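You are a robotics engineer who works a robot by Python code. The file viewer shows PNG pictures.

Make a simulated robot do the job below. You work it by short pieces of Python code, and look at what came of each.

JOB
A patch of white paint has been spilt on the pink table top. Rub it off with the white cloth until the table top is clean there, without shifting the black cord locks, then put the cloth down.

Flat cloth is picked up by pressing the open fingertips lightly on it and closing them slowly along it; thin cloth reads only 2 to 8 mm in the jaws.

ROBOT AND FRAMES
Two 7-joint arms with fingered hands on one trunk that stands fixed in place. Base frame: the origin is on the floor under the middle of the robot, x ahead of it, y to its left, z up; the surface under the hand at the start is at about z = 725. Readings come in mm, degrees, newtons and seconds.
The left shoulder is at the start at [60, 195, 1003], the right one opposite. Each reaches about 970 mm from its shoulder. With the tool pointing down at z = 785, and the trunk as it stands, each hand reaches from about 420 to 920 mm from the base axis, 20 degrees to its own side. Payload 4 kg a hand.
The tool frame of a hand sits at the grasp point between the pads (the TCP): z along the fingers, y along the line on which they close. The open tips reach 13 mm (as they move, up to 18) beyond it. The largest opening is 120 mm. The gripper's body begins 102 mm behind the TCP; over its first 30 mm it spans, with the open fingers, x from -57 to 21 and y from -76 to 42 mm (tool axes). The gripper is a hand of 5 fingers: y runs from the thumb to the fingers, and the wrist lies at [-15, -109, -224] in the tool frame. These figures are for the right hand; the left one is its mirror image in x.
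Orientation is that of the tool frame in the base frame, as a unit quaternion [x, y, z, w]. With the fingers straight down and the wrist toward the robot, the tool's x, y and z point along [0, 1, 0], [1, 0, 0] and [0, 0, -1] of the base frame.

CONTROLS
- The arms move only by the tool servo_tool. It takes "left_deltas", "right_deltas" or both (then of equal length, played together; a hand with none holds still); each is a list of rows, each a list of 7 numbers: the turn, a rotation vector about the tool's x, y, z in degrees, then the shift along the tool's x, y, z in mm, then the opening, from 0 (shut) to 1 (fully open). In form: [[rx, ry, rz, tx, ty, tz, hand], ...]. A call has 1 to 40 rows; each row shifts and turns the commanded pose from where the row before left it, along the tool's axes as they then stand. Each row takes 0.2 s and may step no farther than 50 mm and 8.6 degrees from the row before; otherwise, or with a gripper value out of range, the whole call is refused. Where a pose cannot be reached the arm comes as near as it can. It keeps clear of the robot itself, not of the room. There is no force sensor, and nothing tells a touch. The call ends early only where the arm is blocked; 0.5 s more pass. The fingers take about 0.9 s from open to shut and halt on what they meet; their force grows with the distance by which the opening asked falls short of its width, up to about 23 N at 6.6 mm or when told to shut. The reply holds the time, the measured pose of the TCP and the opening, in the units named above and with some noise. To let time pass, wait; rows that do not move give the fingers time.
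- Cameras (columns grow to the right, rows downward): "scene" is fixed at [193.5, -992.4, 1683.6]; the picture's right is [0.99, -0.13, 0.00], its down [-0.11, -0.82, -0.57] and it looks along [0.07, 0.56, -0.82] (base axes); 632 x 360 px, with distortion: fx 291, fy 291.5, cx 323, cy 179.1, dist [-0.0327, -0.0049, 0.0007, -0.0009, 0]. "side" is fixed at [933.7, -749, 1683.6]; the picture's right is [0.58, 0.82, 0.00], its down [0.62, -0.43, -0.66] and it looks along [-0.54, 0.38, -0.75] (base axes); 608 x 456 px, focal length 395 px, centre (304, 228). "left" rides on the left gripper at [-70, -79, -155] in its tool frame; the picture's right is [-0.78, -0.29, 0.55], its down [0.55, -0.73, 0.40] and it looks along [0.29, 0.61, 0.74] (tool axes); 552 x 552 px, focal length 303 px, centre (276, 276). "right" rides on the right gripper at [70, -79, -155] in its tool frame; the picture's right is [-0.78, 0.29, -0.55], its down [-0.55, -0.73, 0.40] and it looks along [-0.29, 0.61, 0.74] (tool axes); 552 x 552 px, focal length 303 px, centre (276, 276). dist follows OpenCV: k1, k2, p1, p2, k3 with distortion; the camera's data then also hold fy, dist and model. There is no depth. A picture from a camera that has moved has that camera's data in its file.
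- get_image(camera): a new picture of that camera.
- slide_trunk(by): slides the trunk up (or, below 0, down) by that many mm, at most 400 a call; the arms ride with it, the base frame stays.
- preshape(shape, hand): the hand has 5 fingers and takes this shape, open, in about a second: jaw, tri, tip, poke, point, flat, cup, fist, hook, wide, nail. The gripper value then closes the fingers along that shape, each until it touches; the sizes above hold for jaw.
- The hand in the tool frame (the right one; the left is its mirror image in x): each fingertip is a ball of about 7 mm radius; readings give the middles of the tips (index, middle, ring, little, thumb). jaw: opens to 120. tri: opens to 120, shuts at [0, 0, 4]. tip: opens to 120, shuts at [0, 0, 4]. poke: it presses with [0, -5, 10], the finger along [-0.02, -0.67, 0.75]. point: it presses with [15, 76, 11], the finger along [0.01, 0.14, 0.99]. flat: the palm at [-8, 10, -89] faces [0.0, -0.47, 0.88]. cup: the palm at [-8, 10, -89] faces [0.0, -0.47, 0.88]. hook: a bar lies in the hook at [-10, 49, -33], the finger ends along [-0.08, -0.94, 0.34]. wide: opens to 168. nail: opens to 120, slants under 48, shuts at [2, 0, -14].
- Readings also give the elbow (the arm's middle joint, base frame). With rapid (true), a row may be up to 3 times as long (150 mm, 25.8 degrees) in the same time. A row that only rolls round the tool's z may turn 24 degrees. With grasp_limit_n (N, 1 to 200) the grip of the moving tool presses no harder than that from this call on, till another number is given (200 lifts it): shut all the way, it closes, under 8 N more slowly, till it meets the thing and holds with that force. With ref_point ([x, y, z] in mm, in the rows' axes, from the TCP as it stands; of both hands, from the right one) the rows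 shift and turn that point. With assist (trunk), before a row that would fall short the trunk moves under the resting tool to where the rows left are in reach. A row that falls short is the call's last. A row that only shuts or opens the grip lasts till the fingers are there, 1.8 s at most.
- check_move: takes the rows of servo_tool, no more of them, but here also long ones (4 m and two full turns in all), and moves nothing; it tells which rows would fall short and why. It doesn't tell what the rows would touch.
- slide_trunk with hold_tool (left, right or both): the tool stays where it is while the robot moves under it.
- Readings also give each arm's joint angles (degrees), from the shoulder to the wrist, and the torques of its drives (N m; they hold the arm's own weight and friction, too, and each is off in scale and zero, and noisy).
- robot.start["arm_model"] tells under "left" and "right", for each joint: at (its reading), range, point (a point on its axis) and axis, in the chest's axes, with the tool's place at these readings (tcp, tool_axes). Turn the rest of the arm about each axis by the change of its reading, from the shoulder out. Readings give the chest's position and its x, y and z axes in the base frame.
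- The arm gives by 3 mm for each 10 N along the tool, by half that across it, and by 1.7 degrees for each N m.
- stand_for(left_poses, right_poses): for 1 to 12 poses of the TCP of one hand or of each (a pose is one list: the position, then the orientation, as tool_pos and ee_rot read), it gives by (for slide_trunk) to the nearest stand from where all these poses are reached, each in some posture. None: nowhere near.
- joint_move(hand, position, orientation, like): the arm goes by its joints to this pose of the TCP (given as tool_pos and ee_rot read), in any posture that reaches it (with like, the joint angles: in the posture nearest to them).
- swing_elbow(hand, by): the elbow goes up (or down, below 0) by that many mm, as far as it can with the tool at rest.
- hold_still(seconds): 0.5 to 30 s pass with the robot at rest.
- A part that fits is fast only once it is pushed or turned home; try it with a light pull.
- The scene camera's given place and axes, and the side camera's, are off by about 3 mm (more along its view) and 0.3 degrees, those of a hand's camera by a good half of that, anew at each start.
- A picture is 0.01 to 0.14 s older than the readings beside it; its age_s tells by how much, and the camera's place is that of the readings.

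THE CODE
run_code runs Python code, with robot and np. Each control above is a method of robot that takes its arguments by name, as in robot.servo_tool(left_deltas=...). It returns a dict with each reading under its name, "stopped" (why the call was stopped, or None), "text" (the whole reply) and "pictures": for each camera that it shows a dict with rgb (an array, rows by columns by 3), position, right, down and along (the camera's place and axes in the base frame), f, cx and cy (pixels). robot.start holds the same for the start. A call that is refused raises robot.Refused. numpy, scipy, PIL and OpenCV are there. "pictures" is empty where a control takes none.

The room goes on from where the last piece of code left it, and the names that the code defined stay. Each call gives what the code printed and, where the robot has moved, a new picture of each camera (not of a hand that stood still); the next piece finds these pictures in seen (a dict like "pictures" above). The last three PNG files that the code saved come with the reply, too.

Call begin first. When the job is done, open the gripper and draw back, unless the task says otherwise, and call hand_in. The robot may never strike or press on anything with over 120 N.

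Request:
begin()

```text
The code runs in /workdir/runs/start0.
clock: 0.0
left_tool_pos: [558.7, -71.2, 976.5]
left_ee_rot: [0.707, 0.707, 0.0, 0.0]
left_opening: 119.7
left_shape: jaw
left_fingertips: [[-6.4, 66.6, 5.2], [10.9, 67.3, 5.2], [27.5, 68.2, -0.1], [43.5, 69.4, -17.3], [-0.6, -66.8, 1.9]]
left_joint angles: [-85.0, 45.9, -56.5, 103.2, -2.5, 29.7, 39.6]
left_joint torques: [-4.87, -13.09, -3.88, -8.39, -0.81, -0.74, 0.19]
left_elbow: [115.8, 24.4, 1309.3]
right_tool_pos: [373.0, -454.8, 918.2]
right_ee_rot: [0.707, 0.707, 0.0, -0.002]
right_opening: 119.6
right_shape: jaw
right_fingertips: [[6.3, 67.5, 5.5], [-10.5, 67.2, 5.0], [-28.4, 68.1, 0.3], [-43.1, 69.4, -18.3], [0.3, -67.3, 2.4]]
right_joint angles: [47.9, -13.1, 12.2, 126.5, 21.7, 26.9, -57.6]
right_joint torques: [-2.35, -7.52, 1.57, -8.83, -0.47, -0.3, 0.02]
right_elbow: [34.1, -280.8, 1346.4]
trunk travel left (down, up): [-425.0, 165.0]
chest position: [1.0, -1.2, 1003.6]
chest axes: [[1.0, -0.0002, -0.001], [0.0002, 1.0, 0.0014], [0.001, -0.0014, 1.0]]
at 0 s; pictures: scene, right, left, side
```

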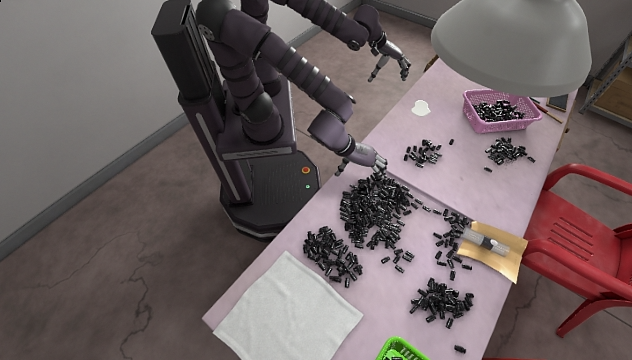

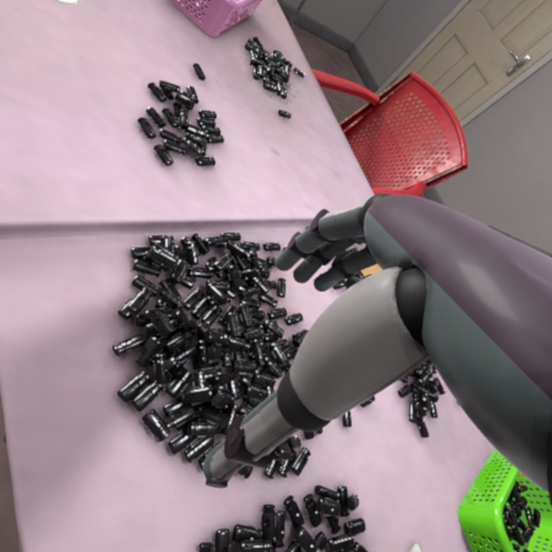

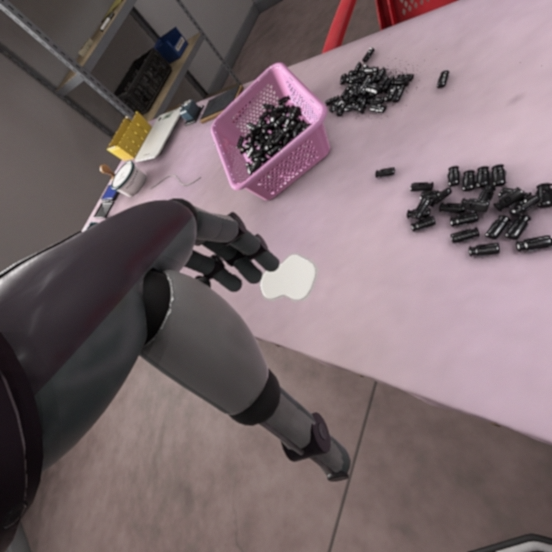

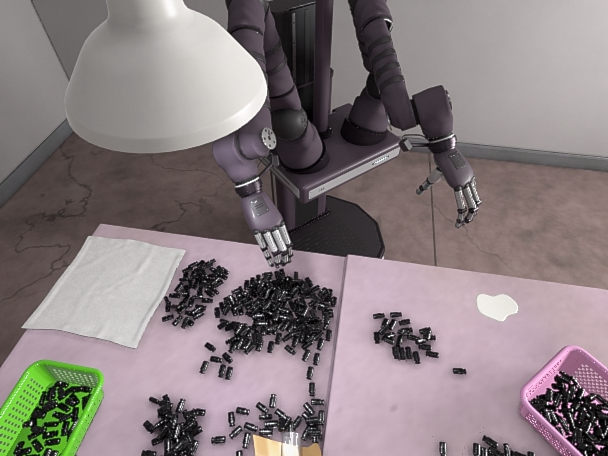

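```python
import numpy as np, cv2, json
from PIL import Image
S=robot.start
print(S.keys())
for k,v in S['pictures'].items():
    print(k,{a:(b if a!='rgb' else b.shape) for a,b in v.items()})
print(S['arm_model'])
def up(rgb,name,s=2,box=None):
    im=Image.fromarray(rgb)
    if box: im=im.crop(box)
    im=im.resize((int(im.width*s),int(im.height*s)),Image.LANCZOS); im.save(name)
up(S['pictures']['scene']['rgb'],'a.png',2.5)
up(S['pictures']['side']['rgb'],'b.png',2.5)
```

```text
dict_keys(['stopped', 'text', 'clock', 'left_tool_pos', 'left_ee_rot', 'left_opening', 'left_shape', 'left_fingertips', 'left_joint angles', 'left_joint torques', 'left_elbow', 'right_tool_pos', 'right_ee_rot', 'right_opening', 'right_shape', 'right_fingertips', 'right_joint angles', 'right_joint torques', 'right_elbow', 'trunk travel left (down, up)', 'chest position', 'chest axes', 'pictures', 'arm_model'])
scene {'position': array([ 193.5, -992.4, 1683.6]), 'right': array([ 0.9913, -0.1317,  0.    ]), 'down': array([-0.1086, -0.817 , -0.5663]), 'along': array([ 0.0746,  0.5613, -0.8242]), 'f': 291.0, 'cx': 323.0, 'cy': 179.1, 'fy': 291.5, 'dist': array([-0.0327, -0.0049,  0.0007, -0.0009,  0.    ]), 'model': 'radial', 'age_s': 0.042, 'rgb': (360, 632, 3)}
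right {'position': array([ 292. , -384.7, 1074.3]), 'right': array([ 0.2887, -0.7859,  0.5468]), 'down': array([-0.7367, -0.5471, -0.3974]), 'along': array([ 0.6116, -0.2881, -0.7369]), 'f': 303.0, 'cx': 276.0, 'cy': 276.0, 'age_s': 0.036, 'rgb': (552, 552, 3)}
left {'position': array([ 480.7, -143.2, 1131.7]), 'right': array([-0.2918, -0.7848, -0.5467]), 'down': array([-0.7353,  0.5496, -0.3967]), 'along': array([ 0.6117,  0.2863, -0.7374]), 'f': 303.0, 'cx': 276.0, 'cy': 276.0, 'age_s': 0.019, 'rgb': (552, 552, 3)}
side {'position': array([ 933.7, -749. , 1683.6]), 'right': array([0.5753, 0.8179, 0.    ]), 'down': array([ 0.6159, -0.4332, -0.658 ]), 'along': array([-0.5382,  0.3786, -0.753 ]), 'f': 394.6, 'cx': 304.0, 'cy': 228.0, 'age_s': 0.039, 'rgb': (456, 608, 3)}
{'left': {'at': [-84.96, 45.94, -56.5, 103.17, -2.51, 29.66, 39.63], 'range': [[-129.0, 129.0], [-84.0, 118.0], [-147.0, 147.0], [2.0, 147.0], [-164.0, 164.0], [-115.0, 115.0], [-172.0, 172.0]], 'point': [[59.2, 138.8, -156.0], [59.0, 196.0, 0.1], [65.6, 150.3, 95.1], [113.6, 27.5, 306.9], [217.0, -27.9, 285.2], [449.1, -54.1, 198.7], [491.3, -54.2, 142.8]], 'axis': [[-0.0009, 0.3442, 0.9389], [0.9962, 0.0825, -0.0293], [-0.0623, 0.4327, -0.8994], [0.4985, 0.7942, 0.3476], [-0.8277, 0.3169, 0.4632], [0.5094, 0.7707, 0.3829], [-0.6026, 0.0018, 0.798]], 'slides': [False, False, False, False, False, False, False], 'tcp': [557.9, -69.6, -24.9], 'tool_axes': [[0.0004, 1.0, -0.0019], [1.0, -0.0004, 0.001], [0.001, -0.0019, -1.0]]}, 'right': {'at': [47.87, -13.11, 12.24, 126.52, 21.72, 26.86, -57.65], 'range': [[-129.0, 129.0], [-84.0, 118.0], [-147.0, 147.0], [2.0, 147.0], [-164.0, 164.0], [-115.0, 115.0], [-172.0, 172.0]], 'point': [[59.2, -136.5, -155.6], [59.0, -193.2, 0.6], [42.9, -211.7, 103.4], [35.1, -277.6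, 343.9], [131.0, -339.8, 309.7], [262.9, -466.6, 140.7], [305.1, -466.7, 84.9]], 'axis': [[0.0009, 0.3416, -0.9399], [0.7415, 0.6304, 0.2298], [-0.1531, -0.1746, 0.9727], [0.5862, 0.7764, 0.2316], [0.7305, -0.3828, -0.5656], [0.6742, 0.536, 0.508], [0.6026, -0.0015, -0.7981]], 'slides': [False, False, False, False, False, False, False], 'tcp': [371.8, -452.0, -82.9], 'tool_axes': [[0.0001, 1.0, -0.0018], [1.0, -0.0001, 0.001], [0.001, -0.0018, -1.0]]}}
at 0 s; pictures: a.png, b.png
```

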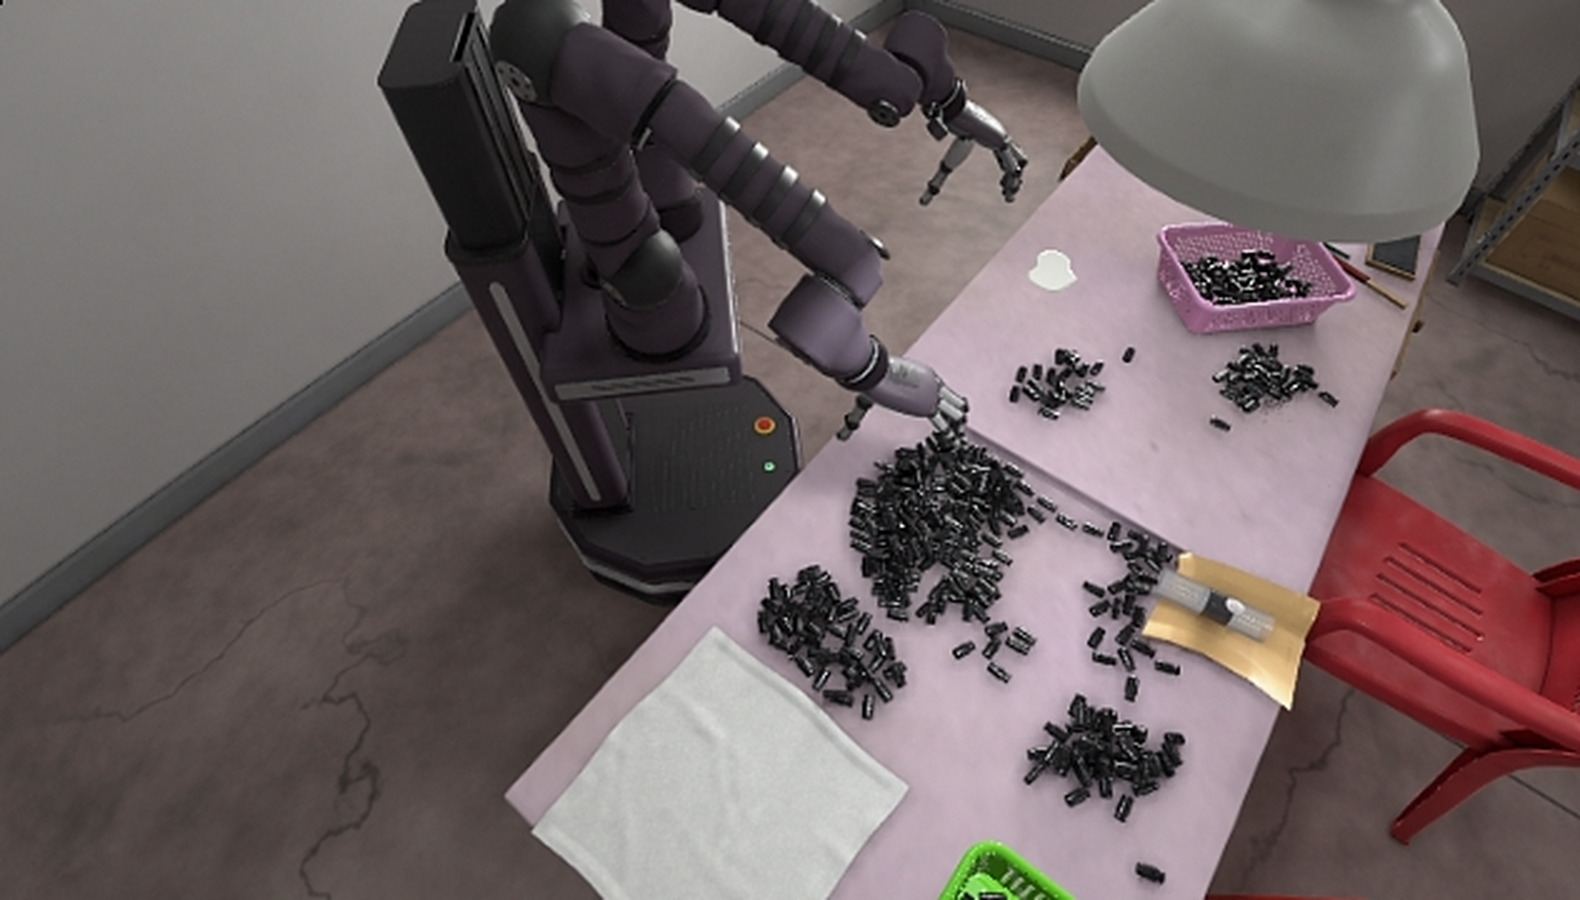

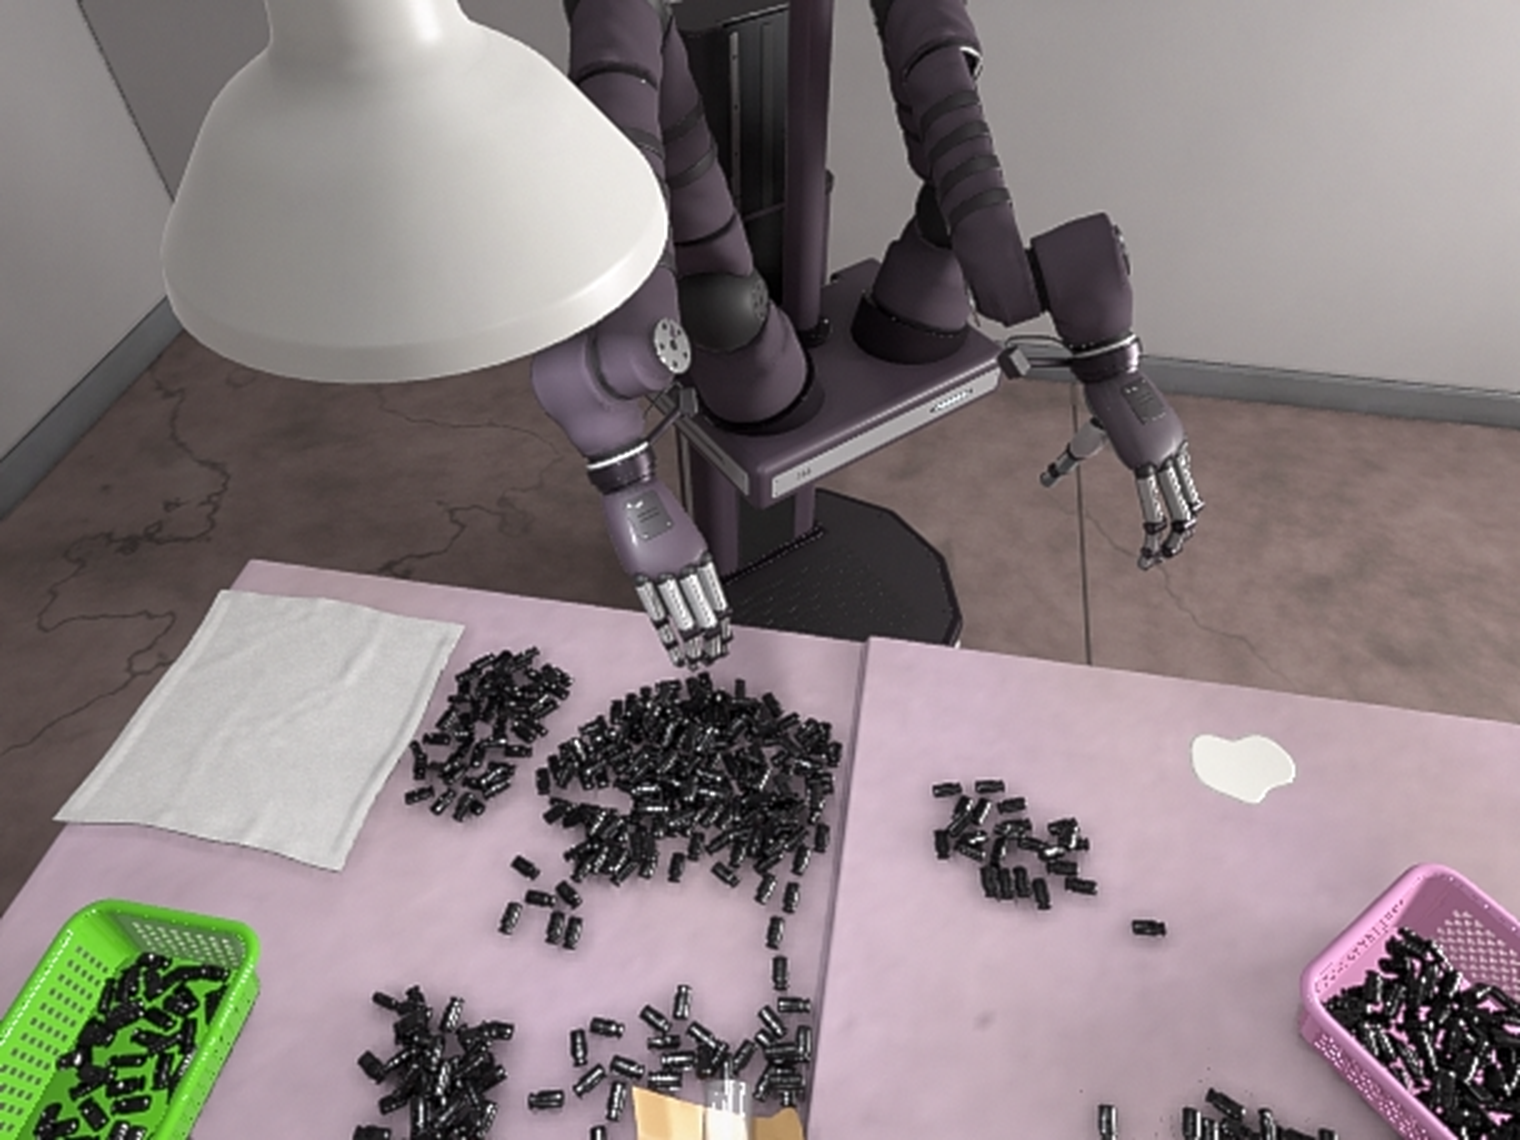

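```python
from scipy.spatial.transform import Rotation as Rot
def ray(c,u,v):
    fy=c.get('fy',c['f'])
    if 'dist' in c and c['dist'] is not None:
        K=np.array([[c['f'],0,c['cx']],[0,fy,c['cy']],[0,0,1.]])
        x,y=cv2.undistortPoints(np.array([[[u,v]]],float),K,np.array(c['dist'],float))[0,0]
    else: x,y=(u-c['cx'])/c['f'],(v-c['cy'])/fy
    d=x*np.array(c['right'])+y*np.array(c['down'])+np.array(c['along'])
    return np.array(c['position'],float),d/np.linalg.norm(d)
def onz(c,u,v,z):
    p,d=ray(c,u,v); return p+d*(z-p[2])/d[2]
def tri(*obs):
    A=np.zeros((3,3));b=np.zeros(3);rs=[]
    for c,u,v in obs:
        p,d=ray(c,u,v);M=np.eye(3)-np.outer(d,d);A+=M;b+=M@p;rs.append((p,M))
    X=np.linalg.solve(A,b)
    return X.round(1),[round(float(np.linalg.norm(M@(X-p))),1) for p,M in rs]
def proj(c,X):
    X=np.atleast_2d(np.array(X,float))-np.array(c['position'])
    x=X@c['right']/(X@c['along']);y=X@c['down']/(X@c['along'])
    if 'dist' in c and c['dist'] is not None:
        k1,k2,p1,p2,k3=c['dist'];r2=x*x+y*y;k=1+k1*r2+k2*r2**2+k3*r2**3
        x,y=x*k+2*p1*x*y+p2*(r2+2*x*x),y*k+p1*(r2+2*y*y)+2*p2*x*y
    return np.stack([c['cx']+c['f']*x,c['cy']+c.get('fy',c['f'])*y],1)
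P0=S['pictures'];sc,sd,L0,R0=P0['scene'],P0['side'],P0['left'],P0['right']
def q(c,u,v,s=2.5): return (c,(u+.5)/s-.5,(v+.5)/s-.5)
print('paint',tri(q(sc,1052,271),q(sd,1243,767),(L0,289,278)))
print('single',tri(q(sc,1129,354),q(sd,1149,928),(L0,386,173),(R0,199,72)))
print('cloth c1',tri(q(sc,716,627),q(sd,464,626)))
print('cloth c2',tri(q(sc,909,789),q(sd,342,870)))
print('cloth c3',tri(q(sc,532,831),q(sd,220,591)))
print('cloth c4',onz(*q(sd,54,819),727))
print('table corner',tri(q(sc,505,796),q(sd,251,560)))
print('step',onz(*q(sd,869,637),735),onz(*q(sd,810,1138),735))
def ortho(c,z,x0=0,x1=1200,y0=-1200,y1=400,s=1.0):
    xs=np.arange(x1,x0,-1/s);ys=np.arange(y1,y0,-1/s)
    X,Y=np.meshgrid(xs,ys,indexing='ij')
    uv=proj(c,np.stack([X.ravel(),Y.ravel(),np.full(X.size,z)],1)).astype(np.float32)
    im=cv2.remap(c['rgb'],uv[:,0].reshape(X.shape),uv[:,1].reshape(X.shape),cv2.INTER_CUBIC)
    return im
def grid(im,x0,x1,y0,y1,s,step=100):
    im=im.copy()
    for x in range(int(np.ceil(x0/step)*step),int(x1)+1,step):
        r=int((x1-x)*s);cv2.line(im,(0,r),(im.shape[1],r),(0,120,255),1);cv2.putText(im,str(x),(2,r-2),0,0.45,(255,255,0),1)
    for y in range(int(np.ceil(y0/step)*step),int(y1)+1,step):
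        r=int((y1-y)*s);cv2.line(im,(r,0),(r,im.shape[0]),(0,120,255),1);cv2.putText(im,str(y),(r+2,12),0,0.45,(255,255,0),1)
    return im
for n,c in(('a',sc),('b',sd)):
    Image.fromarray(grid(ortho(c,727,-100,1300,-1250,400,0.85),-100,1300,-1250,400,0.85)).save(n+'.png')
```

```text
paint (array([789.5, -10. , 740.8]), [3.7, 0.9, 3.7])
single (array([ 850.3, -233.4,  745.7]), [4.6, 1.3, 4.0, 0.2])
cloth c1 (array([ 116.3, -618.3,  729.5]), [0.1, 0.1])
cloth c2 (array([ 335.3, -851.4,  725.3]), [2.0, 2.0])
cloth c3 (array([-114.3, -844.5,  729.7]), [2.6, 2.6])
cloth c4 [  105.41538129 -1078.46824096   727.        ]
table corner (array([-153. , -798.6,  721.9]), [1.2, 1.2])
step [ 417.61526687 -226.31440637  735.        ] [ 803.46314447 -606.17876921  735.        ]
at 0 s; pictures: a.png, b.png
```

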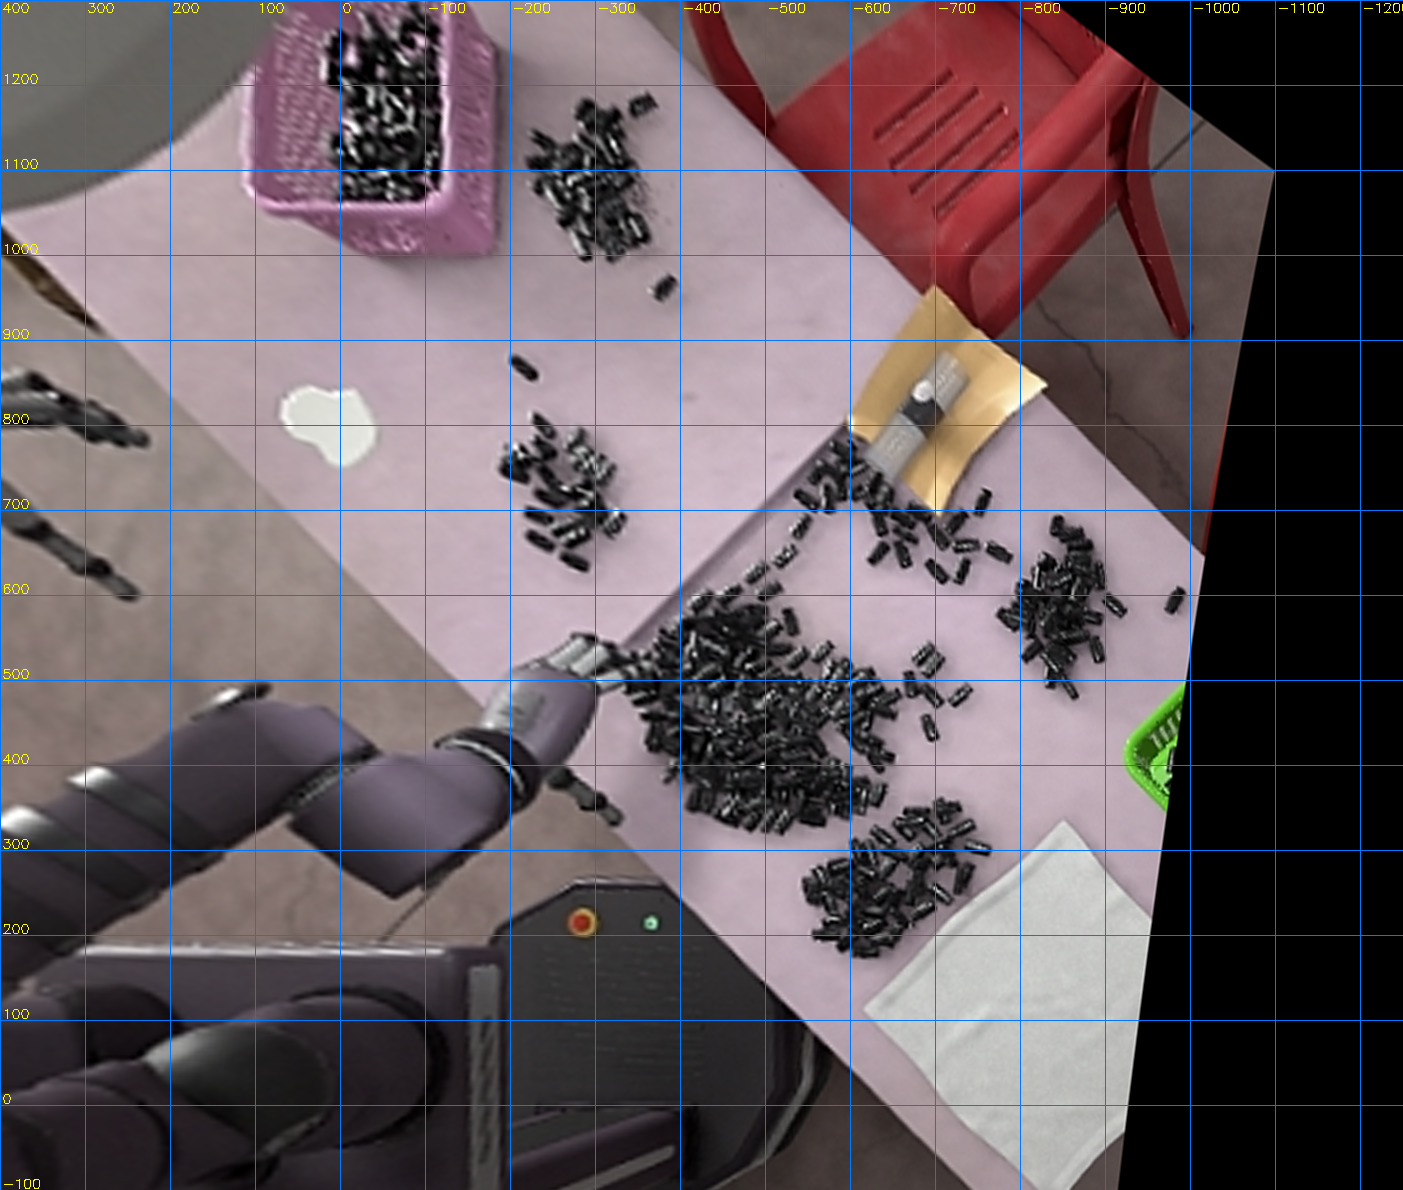

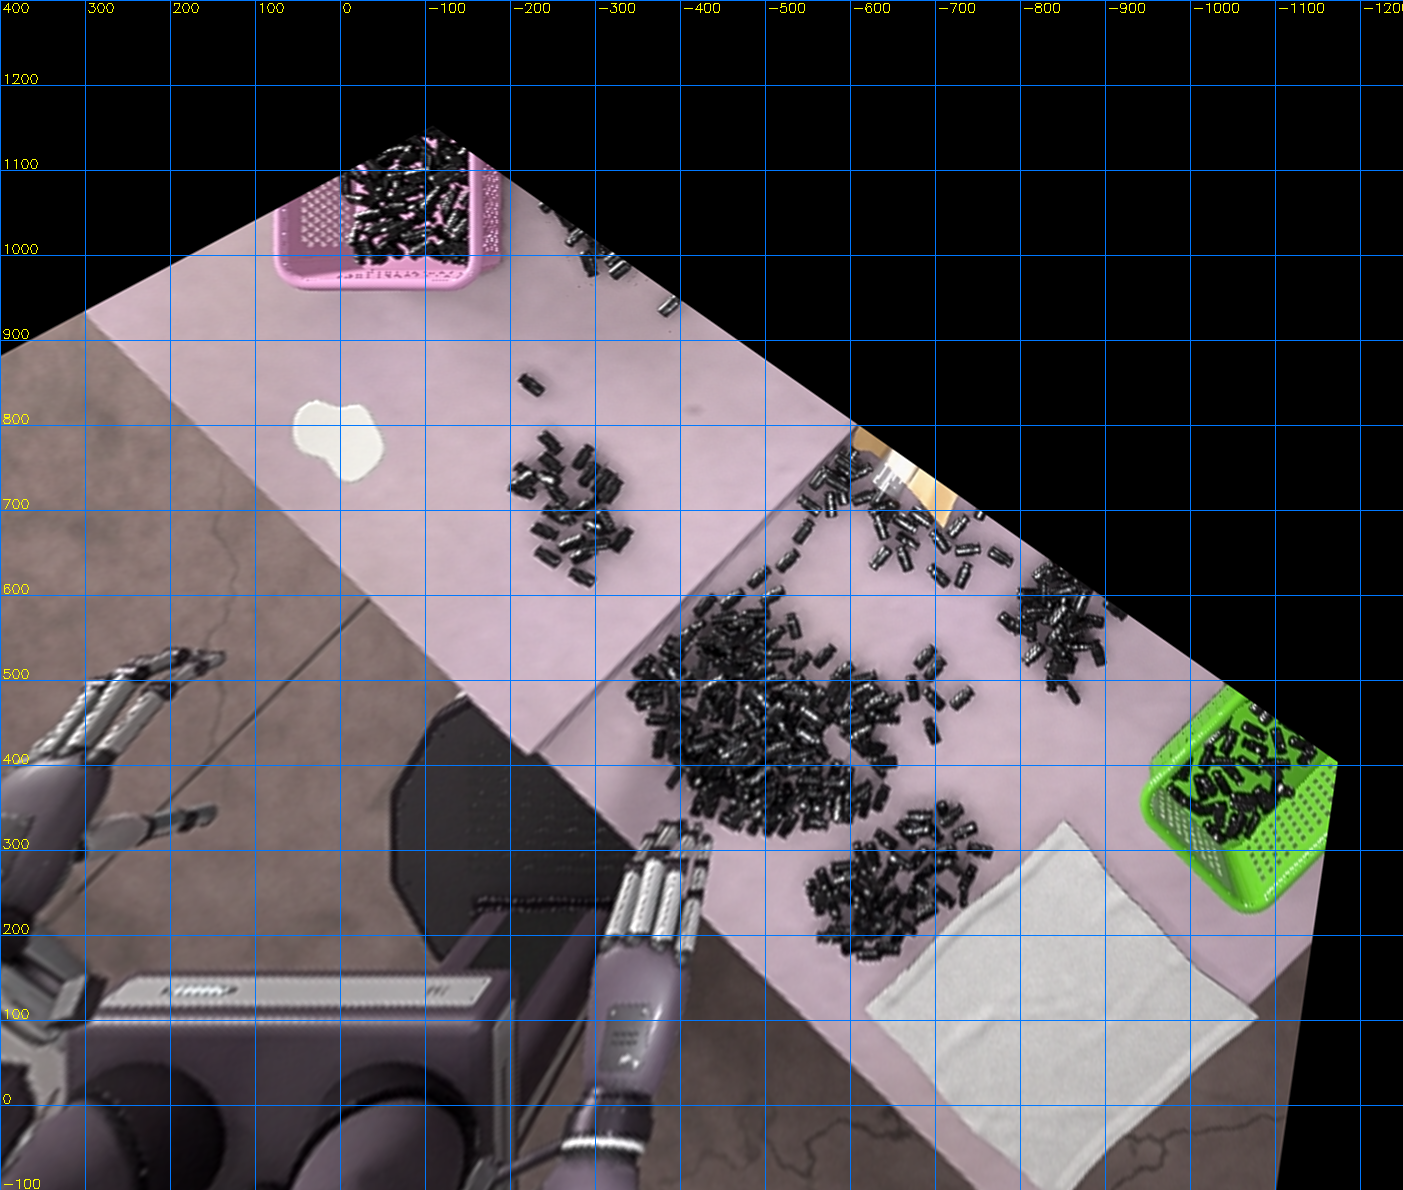

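```python
from scipy.optimize import least_squares
ps=[(1079,95),(1100,140),(1200,205),(1300,235),(1380,237),(1450,212),(1478,160)]
pd=[(163,260),(180,320),(260,368),(370,383),(500,362),(600,320),(660,250)]
def res(p):
    r=[]
    for c,pts in((sc,ps),(sd,pd)):
        for u,v in pts:
            X=onz(*q(c,u,v),p[2]);r.append(np.hypot(X[0]-p[0],X[1]-p[1])-p[3])
    return r
f=least_squares(res,[650,-700,1350,120]);print(f.x,np.round(f.fun,1))
def Rdown(yaw,pitch=0,roll=0):
    # yaw: heading of tool y in the base; pitch about tool x; roll about tool y
    R=np.array([[0,1,0],[1,0,0],[0,0,-1.]]).T
    return Rot.from_euler('z',yaw,degrees=True)*Rot.from_matrix(R)*Rot.from_euler('x',pitch,degrees=True)*Rot.from_euler('y',roll,degrees=True)
def pose(p,R): return list(map(float,p))+list(map(float,R.as_quat()))
for yaw in(-90,-70,-45):
    print(yaw,robot.stand_for(right_poses=[pose([110,-848,730],Rdown(yaw)),pose([110,-848,1050],Rdown(yaw))])['text'])
for yaw in(-20,0,20,45):
    print(yaw,robot.stand_for(right_poses=[pose([850,60,745],Rdown(yaw)),pose([790,0,1050],Rdown(yaw))])['text'])
```

```text
[ 513.99402375 -636.23066288 1452.62152267  111.29388076] [ 0.6  1.7 -0.2  0.1 -1.8 -3.2  2.9 -0.2 -0.7  0.6  2.1  0.9  0.9 -3.7]
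-90 by: 100.0
-70 by: 100.0
-45 by: 100.0
-20 by: None
0 by: None
20 by: None
45 by: None
at 0 s; pictures: scene, side
```

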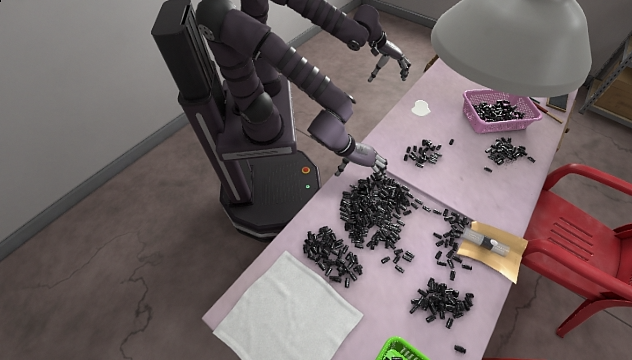

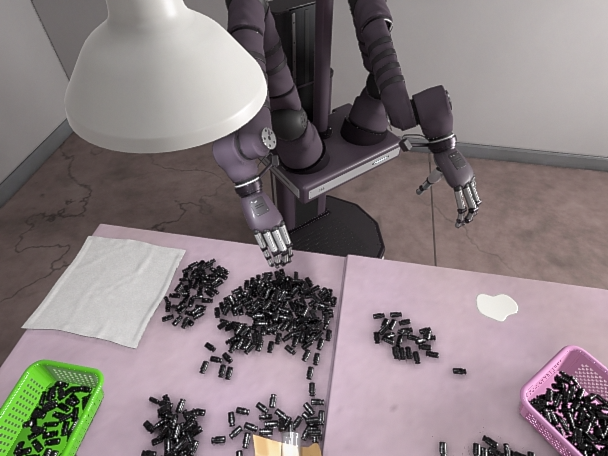

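```python
def sf(poses,hand='right'):
    r=robot.stand_for(**{hand+'_poses':poses}); return r.get('by',r['text'])
for p in ([790,-10,745],[830,40,745],[850,60,745],[790,-10,900],[790,-10,1000],[790,-10,1050],[700,0,1050]):
    print(p,[(yaw,pit,sf([pose(p,Rdown(yaw,pit))])) for yaw,pit in((0,0),(20,0),(20,-15),(20,15))])
print(Rdown(0,15).as_matrix().round(2))
for p in ([110,-848,730],[110,-848,900],[110,-848,1000],[110,-800,1050]):
    print(p,[(yaw,pit,sf([pose(p,Rdown(yaw,pit))])) for yaw,pit in((-90,0),(-45,0))])
```

```text
[790, -10, 745] [(0, 0, 0.0), (20, 0, 0.0), (20, -15, -200.0), (20, 15, None)]
[830, 40, 745] [(0, 0, None), (20, 0, None), (20, -15, -100.0), (20, 15, None)]
[850, 60, 745] [(0, 0, None), (20, 0, None), (20, -15, 0.0), (20, 15, None)]
[790, -10, 900] [(0, 0, 0.0), (20, 0, None), (20, -15, -100.0), (20, 15, None)]
[790, -10, 1000] [(0, 0, 100.0), (20, 0, None), (20, -15, 0.0), (20, 15, None)]
[790, -10, 1050] [(0, 0, None), (20, 0, None), (20, -15, 100.0), (20, 15, None)]
[700, 0, 1050] [(0, 0, 100.0), (20, 0, -100.0), (20, -15, -100.0), (20, 15, 100.0)]
[[ 0.    0.97 -0.26]
 [ 1.    0.    0.  ]
 [ 0.   -0.26 -0.97]]
[110, -848, 730] [(-90, 0, 0.0), (-45, 0, 0.0)]
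[110, -848, 900] [(-90, 0, 0.0), (-45, 0, 100.0)]
[110, -848, 1000] [(-90, 0, 100.0), (-45, 0, 100.0)]
[110, -800, 1050] [(-90, 0, 0.0), (-45, 0, 100.0)]
at 0 s; pictures: scene, side
```

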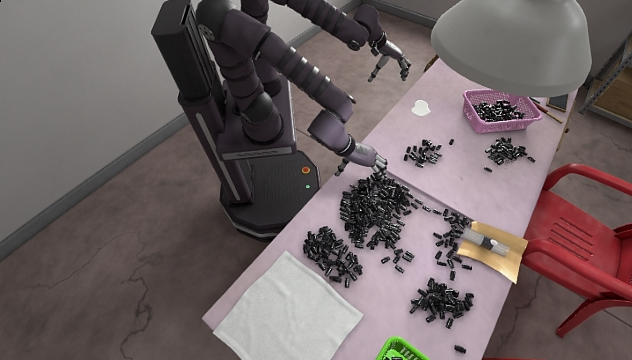

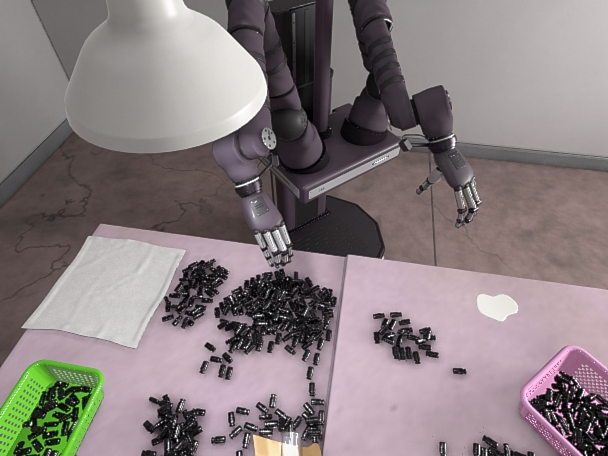

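```python
AM=S['arm_model']
def fk(hand,qq,chest=np.array([1,-1.2,1003.6]),pts=False):
    m=AM[hand];R=np.eye(3);t=np.zeros(3);P=[]
    for i in range(7):
        a=np.array(m['axis'][i]);p=np.array(m['point'][i])
        P.append(R@p+t+chest)
        Ri=Rot.from_rotvec(a/np.linalg.norm(a)*np.radians(qq[i]-m['at'][i])).as_matrix()
        t=t+R@(p-Ri@p);R=R@Ri
    X=R@np.array(m['tcp'])+t+chest;RR=R@np.array(m['tool_axes']).T
    return (X,RR,np.array(P)) if pts else (X,RR)
def ik(hand,p,R,q0,dz=0):
    lo,hi=np.array(AM[hand]['range']).T;ch=np.array([1,-1.2,1003.6+dz])
    def r(qq):
        X,RR=fk(hand,qq,ch)
        return np.r_[X-p,300*(Rot.from_matrix(RR)*R.inv()).as_rotvec(),0.02*(qq-q0)]
    f=least_squares(r,np.clip(q0,lo+1,hi-1),bounds=(lo,hi),max_nfev=60)
    return f.x.round(0),round(float(np.linalg.norm(f.fun[:6])),1)
q0=np.array(S['right_joint angles'])
for p in([790,-10,750],[835,50,750]):
  for dz in(0,-100,-200):
    for yaw,pit in((0,0),(15,0),(15,-15),(15,-25)):
        print(p,dz,yaw,pit,*ik('right',np.array(p),Rdown(yaw,pit),q0,dz))
print(ik('right',np.array([110,-848,730]),Rdown(-90),q0),ik('right',np.array([110,-848,730]),Rdown(-45),q0))
```

```text
[790, -10, 750] 0 0 0 [   5.   73.   36.   51.   97.  -45. -135.] 0.1
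[790, -10, 750] 0 15 0 [  11.   76.   46.   51.   99.  -43. -157.] 0.1
[790, -10, 750] 0 15 -15 [   5.   64.   24.   68.   83.  -20. -120.] 0.1
[790, -10, 750] 0 15 -25 [ -2.  61.  17.  80.  34. -24. -63.] 0.0
[790, -10, 750] -100 0 0 [-38.  66. -34.  63.  -4.  29.  27.] 0.0
[790, -10, 750] -100 15 0 [-30.  61. -21.  63.  -6.  28.   8.] 0.0
[790, -10, 750] -100 15 -15 [  10.   58.   38.   69.   93.  -29. -137.] 0.1
[790, -10, 750] -100 15 -25 [-14.  50.   2.  79.  55. -13. -72.] 0.0
[790, -10, 750] -200 0 0 [-35.  57. -24.  58. -18.  40.  31.] 0.0
[790, -10, 750] -200 15 0 [-28.  54. -12.  58. -17.  39.  12.] 0.0
[790, -10, 750] -200 15 -15 [  12.   54.   47.   65.  100.  -39. -148.] 0.0
[790, -10, 750] -200 15 -25 [   7.   46.   34.   75.   89.  -24. -125.] 0.1
[835, 50, 750] 0 0 0 [  -7.   92.   60.   14.   84.  -54. -154.] 0.2
[835, 50, 750] 0 15 0 [  -2.   92.   64.   19.   91.  -50. -172.] 2.8
[835, 50, 750] 0 15 -15 [   4.   78.   39.   48.   87.  -28. -140.] 0.1
[835, 50, 750] 0 15 -25 [-13.  70.   6.  59.  57. -15. -78.] 0.0
[835, 50, 750] -100 0 0 [-28.  78. -14.  34. -26.  45.  36.] 0.1
[835, 50, 750] -100 15 0 [-24.  75.  -6.  35. -23.  42.  16.] 0.1
[835, 50, 750] -100 15 -15 [   4.   71.   44.   49.   93.  -35. -147.] 0.1
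[835, 50, 750] -100 15 -25 [  -3.   63.   26.   60.   79.  -21. -116.] 0.1
[835, 50, 750] -200 0 0 [-19.  78.  43.  23. -80.  65.  37.] 2.0
[835, 50, 750] -200 15 0 [-16.  77.  47.  23. -74.  62.  19.] 1.3
[835, 50, 750] -200 15 -15 [   1.   67.   51.   43.   99.  -44. -156.] 0.1
[835, 50, 750] -200 15 -25 [   2.   59.   40.   57.   90.  -30. -136.] 0.1
(array([ 59.,  34., -30.,  86.,  33.,   8., -16.]), 0.0) (array([ 97.,  35.,  13.,  74.,  37.,  30., -75.]), 0.0)
at 0 s; pictures: none, as the robot has not moved
```

```python
from scipy.spatial.transform import Slerp
last=S
CMD={h:[np.array(S[h+'_tool_pos'],float),Rot.from_quat(S[h+'_ee_rot']),1.0] for h in('left','right')}
def rows_for(hand,wps,step=30,astep=6):
    p,R,o=CMD[hand];rows=[]
    for w in wps:
        p1=np.array(w[0],float) if w[0] is not None else p
        R1=w[1] if len(w)>1 and w[1] is not None else R
        o1=w[2] if len(w)>2 and w[2] is not None else o
        n=max(1,int(np.ceil(np.linalg.norm(p1-p)/step-1e-6)),int(np.ceil(np.degrees((R.inv()*R1).magnitude())/astep-1e-6)))
        if len(w)>3: n=max(n,w[3])
        sl=Slerp([0,1],Rot.concatenate([R,R1]));pp,RR=p,R
        for i in range(1,n+1):
            t=i/n;pn=p+(p1-p)*t;Rn=sl(t)
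            rows.append([*map(float,(RR.inv()*Rn).as_rotvec(degrees=True)),*map(float,RR.inv().apply(pn-pp)),float(o+(o1-o)*t)])
            pp,RR=pn,Rn
        p,R,o=p1,R1,o1
    return rows,[p,R,o]
def rep(r,hand):
    R=Rot.from_quat(r[hand+'_ee_rot'])
    print('t',r['clock'],hand,r[hand+'_tool_pos'],'cmd',CMD[hand][0].round(1),'aerr',(CMD[hand][1].inv()*R).as_rotvec(degrees=True).round(1),'open',r[hand+'_opening'],'stopped',r['stopped'])
    print('   q',r[hand+'_joint angles'],'tau',r[hand+'_joint torques'],'elbow',r[hand+'_elbow'],'chest',r['chest position'])
def sync(hand):
    CMD[hand][0]=np.array(last[hand+'_tool_pos'],float);CMD[hand][1]=Rot.from_quat(last[hand+'_ee_rot'])
def chk(hand,wps,step=45,astep=8):
    rows,_=rows_for(hand,wps,step,astep)
    r=robot.check_move(**{hand+'_deltas':rows});print(len(rows),r['text'])
def go(hand,wps,step=30,astep=6,quiet=False,**kw):
    global last
    rows,end=rows_for(hand,wps,step,astep)
    for i in range(0,len(rows),40):
        last=robot.servo_tool(**{hand+'_deltas':rows[i:i+40]},**kw)
        if last['stopped']:
            print('STOPPED',last['text']);sync(hand);return last
    CMD[hand]=end
    if not quiet: rep(last,hand)
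    return last
wl=[([560,150,1000],Rdown(-20)),([600,330,1000],Rdown(-45))]
chk('left',wl)
```

```text
10 every row is in reach
left fingertips at the last pose, as now bent (base frame): [[644.0, 278.0, 996.0], [656.0, 290.0, 996.0], [668.0, 302.0, 1001.0], [680.0, 311.0, 1019.0], [553.0, 377.0, 999.0]]
at 0 s; pictures: scene, side
```

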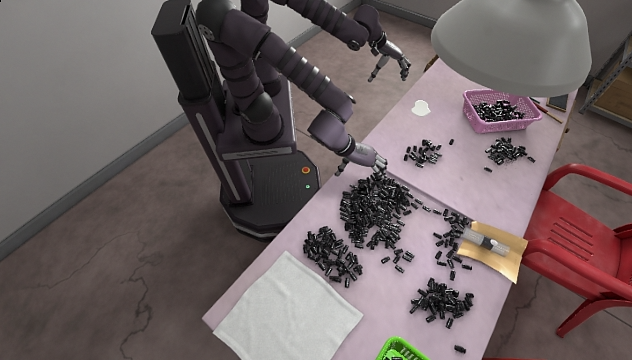

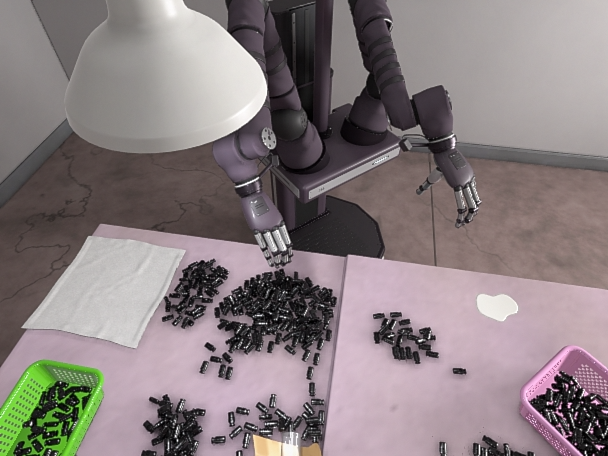

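```python
go('left',wl)
wr=[([300,-580,930],Rdown(-35)),([110,-830,900],Rdown(-80))]
chk('right',wr+[([110,-830,735],Rdown(-80))])
```

```text
t 4.3 left [603.0, 330.9, 1001.6] cmd [ 600.  330. 1000.] aerr [0.2 0.1 0.1] open 119.7 stopped None
   q [-13.1, 19.9, -28.8, 81.1, 25.2, 59.6, -70.6] tau [-6.48, -13.99, 2.39, -9.98, 0.19, -0.2, 0.22] elbow [209.9, 291.3, 1307.7] chest [1.1, -0.6, 1003.1]
17 every row is in reach
right fingertips at the last pose, as now bent (base frame): [[128.0, -894.0, 731.0], [111.0, -897.0, 731.0], [94.0, -901.0, 736.0], [80.0, -905.0, 754.0], [98.0, -763.0, 733.0]]
at 4 s; pictures: scene, left, side
```

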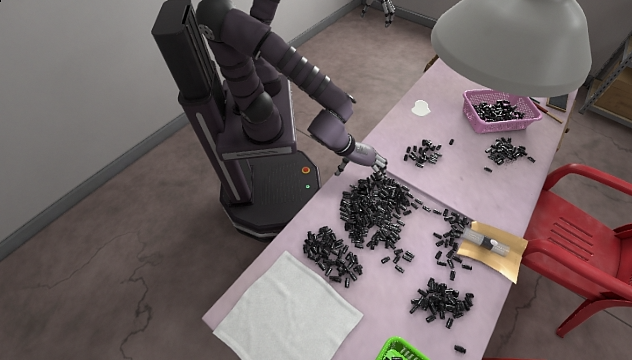

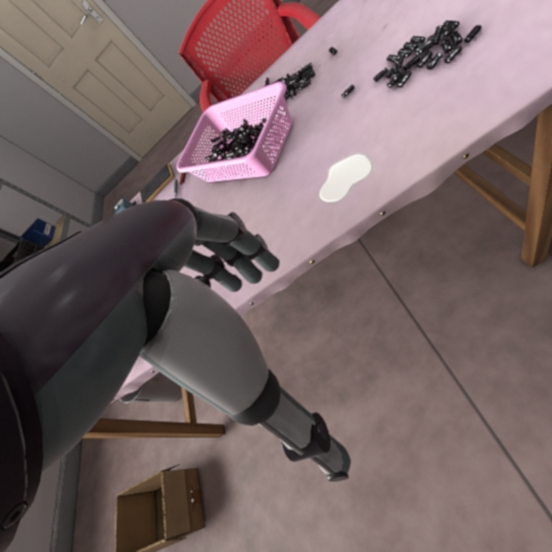

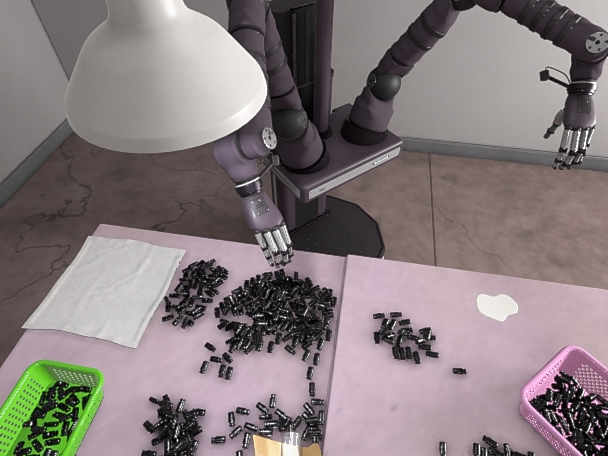

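```python
L1=seen['left']
print('paint',tri(q(sc,1052,271),q(sd,1243,767),(L0,289,278),(L1,345,177)))
go('right',wr)
print(last['right_fingertips'])
```

```text
paint (array([789.2,  -9.2, 739.3]), [4.7, 0.9, 3.0, 2.4])
t 9.2 right [110.1, -829.0, 902.6] cmd [ 110. -830.  900.] aerr [-0.1 -0.2 -0.2] open 119.7 stopped None
   q [79.6, 9.5, -0.2, 94.9, -7.7, 18.7, 4.7] tau [-1.18, -15.24, -0.61, -9.28, -1.31, -0.83, 0.07] elbow [76.2, -402.4, 1291.7] chest [-0.4, -1.1, 1003.4]
[[6.3, 67.5, 5.5], [-10.5, 67.2, 5.0], [-28.4, 68.1, 0.3], [-43.1, 69.4, -18.3], [0.3, -67.3, 2.4]]
at 9 s; pictures: scene, right, side
```

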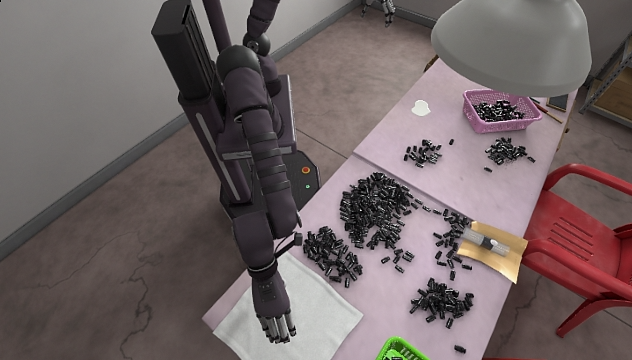

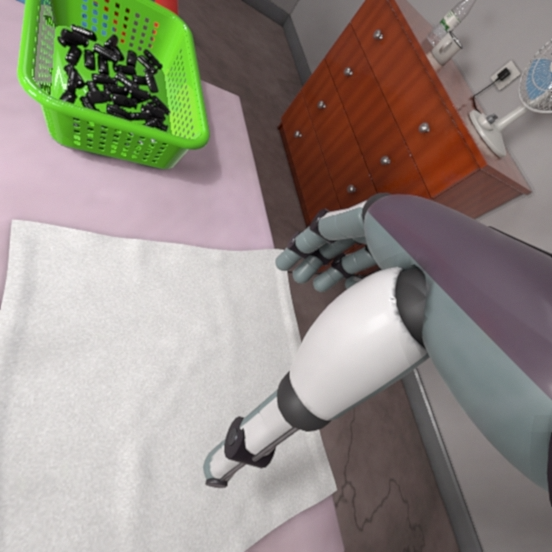

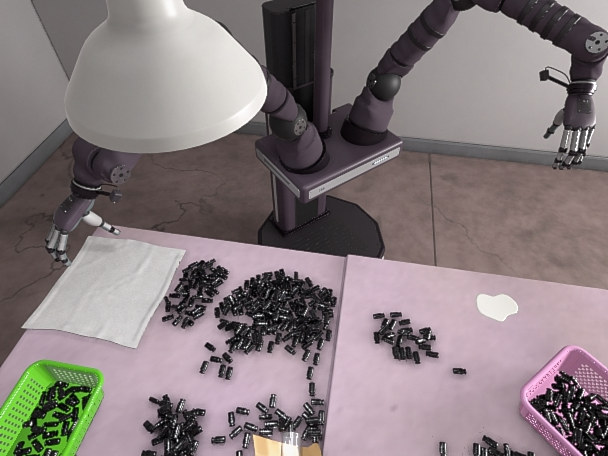

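```python
BASE={k:seen[k] for k in seen}
R1=seen['right']
print(tri(q(sc,909,789),q(sd,342,870),(R1,12,220)),tri(q(sc,532,831),q(sd,220,591),(R1,338,490)))
for o in(0.85,0.7,0.55,0.4,0.25,0.1,0.0):
    r=go('right',[(None,None,o)],quiet=True);print(o,r['right_opening'],r['right_tool_pos'],r['right_fingertips'])
up(robot.get_image(camera='right')['pictures']['right']['rgb'],'a.png',1.5)
go('right',[(None,None,1.0)])
```

```text
(array([ 334.6, -853. ,  726.2]), [1.2, 3.5, 3.2]) (array([-113.7, -844.8,  735.4]), [2.0, 5.2, 5.0])
0.85 102.4 [110.2, -828.7, 902.4] [[6.6, 58.5, 5.1], [-11.3, 57.8, 4.8], [-26.1, 59.2, -0.2], [-42.7, 61.4, -14.3], [0.2, -58.5, 3.7]]
0.7 83.4 [110.2, -828.7, 902.4] [[6.3, 48.9, 4.6], [-11.9, 48.9, 5.3], [-26.5, 50.4, 0.6], [-43.0, 52.8, -14.9], [-0.5, -49.8, 4.4]]
0.55 64.1 [110.2, -828.7, 902.4] [[6.2, 39.4, 5.0], [-11.1, 39.8, 5.4], [-27.1, 40.4, 0.0], [-42.7, 44.5, -14.9], [-0.2, -39.8, 3.5]]
0.4 48.4 [110.2, -828.7, 902.4] [[7.2, 31.7, 5.4], [-10.3, 31.2, 4.7], [-27.1, 32.4, -0.4], [-42.8, 35.6, -14.7], [0.0, -32.2, 3.6]]
0.25 30.9 [110.2, -828.7, 902.4] [[6.6, 22.5, 4.7], [-11.3, 22.1, 3.5], [-27.2, 23.0, 0.3], [-43.2, 25.0, -15.1], [0.3, -22.9, 4.0]]
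0.1 10.6 [110.2, -828.7, 902.3] [[5.5, 12.3, 5.1], [-11.4, 11.8, 4.4], [-27.5, 13.2, -0.1], [-42.2, 15.3, -15.7], [-0.1, -13.2, 4.0]]
0.0 0.1 [110.2, -828.7, 902.4] [[6.1, 4.5, 4.9], [-11.2, 1.7, 2.8], [-26.2, 4.8, -0.1], [-43.1, 5.8, -14.8], [-0.6, 0.3, 2.6]]
t 19.7 right [110.2, -828.7, 902.4] cmd [ 110. -830.  900.] aerr [-0.1 -0.2 -0.2] open 120.0 stopped None
   q [79.5, 9.4, -0.3, 95.1, -7.7, 18.7, 4.7] tau [-0.81, -14.97, -0.52, -9.56, -1.21, -0.73, 0.03] elbow [78.8, -398.7, 1291.8] chest [-0.4, -1.1, 1003.4]
at 20 s; pictures: scene, side, a.png
```

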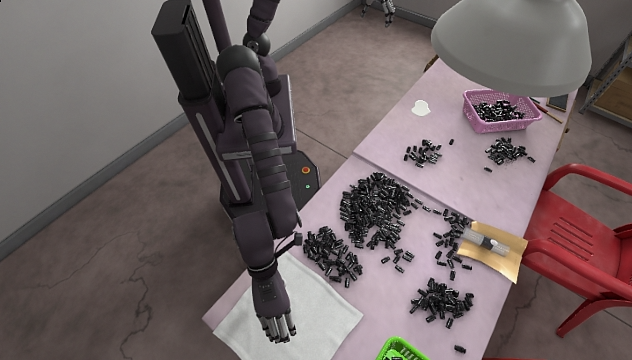

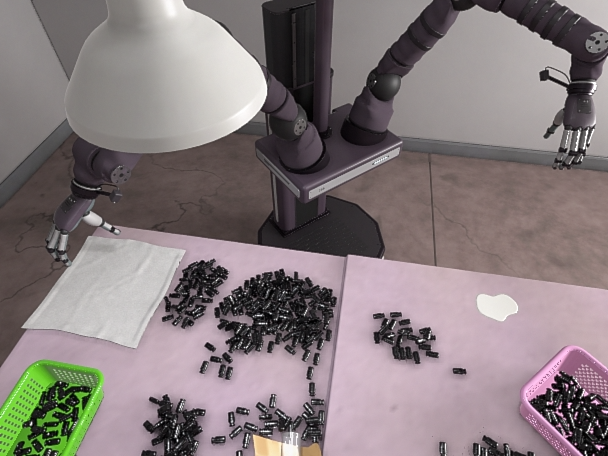

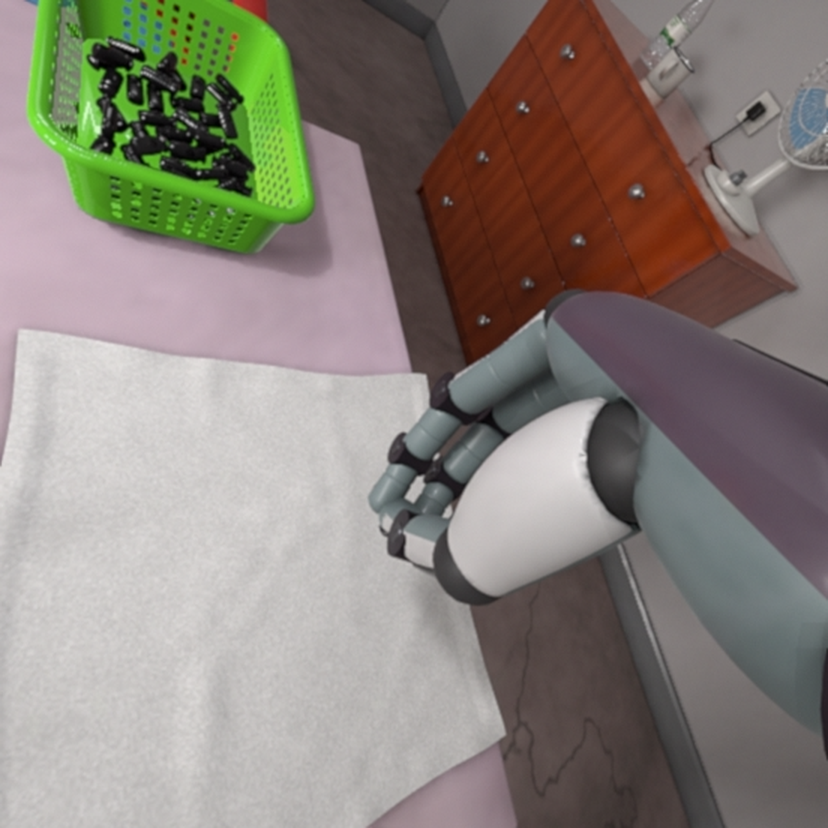

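```python
sync('right')
Rg=Rdown(-47)
go('right',[([110,-845,800],Rg,0.9)])
go('right',[([110,-845,752],Rg,0.9)],step=12)
def jac(hand,qq):
    X,_=fk(hand,qq);J=[];W=[]
    for i in range(7):
        d=np.array(qq,float);d[i]+=0.01;J.append((fk(hand,d)[0]-X)/np.radians(0.01)/1000)
    return np.array(J).T
def force(r,r0,hand='right'):
    J=jac(hand,r[hand+'_joint angles'])
    return -np.linalg.lstsq(J.T,np.array(r[hand+'_joint torques'])-np.array(r0[hand+'_joint torques']),rcond=None)[0].round(1)
r0=last
for z in(748,745,743,741,739,737):
    r=go('right',[([110,-845,z],)],quiet=True)
    F=force(r,r0);print(z,r['right_tool_pos'],F,r['right_joint torques'],np.array(r['right_fingertips'])[:,2])
    if F[2]>5:break
```

```text
t 21.5 right [109.1, -846.6, 799.5] cmd [ 110. -845.  800.] aerr [0.1 0.1 0.1] open 108.3 stopped None
   q [111.6, 28.0, 34.3, 79.7, 15.0, 28.7, -55.2] tau [0.56, -16.3, 2.55, -8.94, -0.55, -0.27, -0.03] elbow [8.6, -475.1, 1216.2] chest [-0.6, -1.2, 1003.4]
t 22.8 right [111.3, -846.1, 750.3] cmd [ 110. -845.  752.] aerr [0.1 0.1 0.2] open 106.0 stopped None
   q [110.5, 33.1, 33.9, 79.7, 14.6, 24.4, -57.5] tau [0.25, -16.8, 2.6, -8.53, -0.55, -0.37, -0.03] elbow [1.7, -489.1, 1188.6] chest [-0.6, -1.4, 1003.4]
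748 [110.9, -846.2, 747.2] [ 0.4 -1.3 -0.6] [0.92, -16.83, 2.92, -8.03, -0.41, -0.4, -0.02] [  3.5   5.7   0.  -15.1   2.9]
745 [109.2, -846.0, 743.4] [-0.  -0.8 -0.4] [0.39, -16.84, 2.89, -8.18, -0.5, -0.36, -0.01] [  3.5   5.7   0.  -15.1   2.9]
743 [110.5, -846.3, 742.0] [-0.1 -1.6 -0.6] [0.0, -16.92, 2.61, -7.78, -0.53, -0.35, 0.04] [  3.5   5.7   0.  -15.1   2.9]
741 [110.6, -845.7, 740.0] [ 0.5 -2.4  0.2] [0.98, -16.06, 2.78, -7.17, -0.41, -0.2, -0.03] [  3.6   5.7   0.  -15.1   2.9]
739 [109.8, -845.5, 738.9] [ 0.7 -2.9  1.5] [0.94, -15.28, 2.22, -6.5, -0.5, -0.15, -0.02] [  3.6   4.5   0.  -15.1   2.9]
737 [109.7, -845.4, 738.5] [ 0.4 -3.   3.8] [0.78, -13.89, 2.03, -5.51, -0.49, -0.13, -0.05] [  4.5   4.5   0.  -15.1   2.9]
at 27 s; pictures: scene, right, side
```

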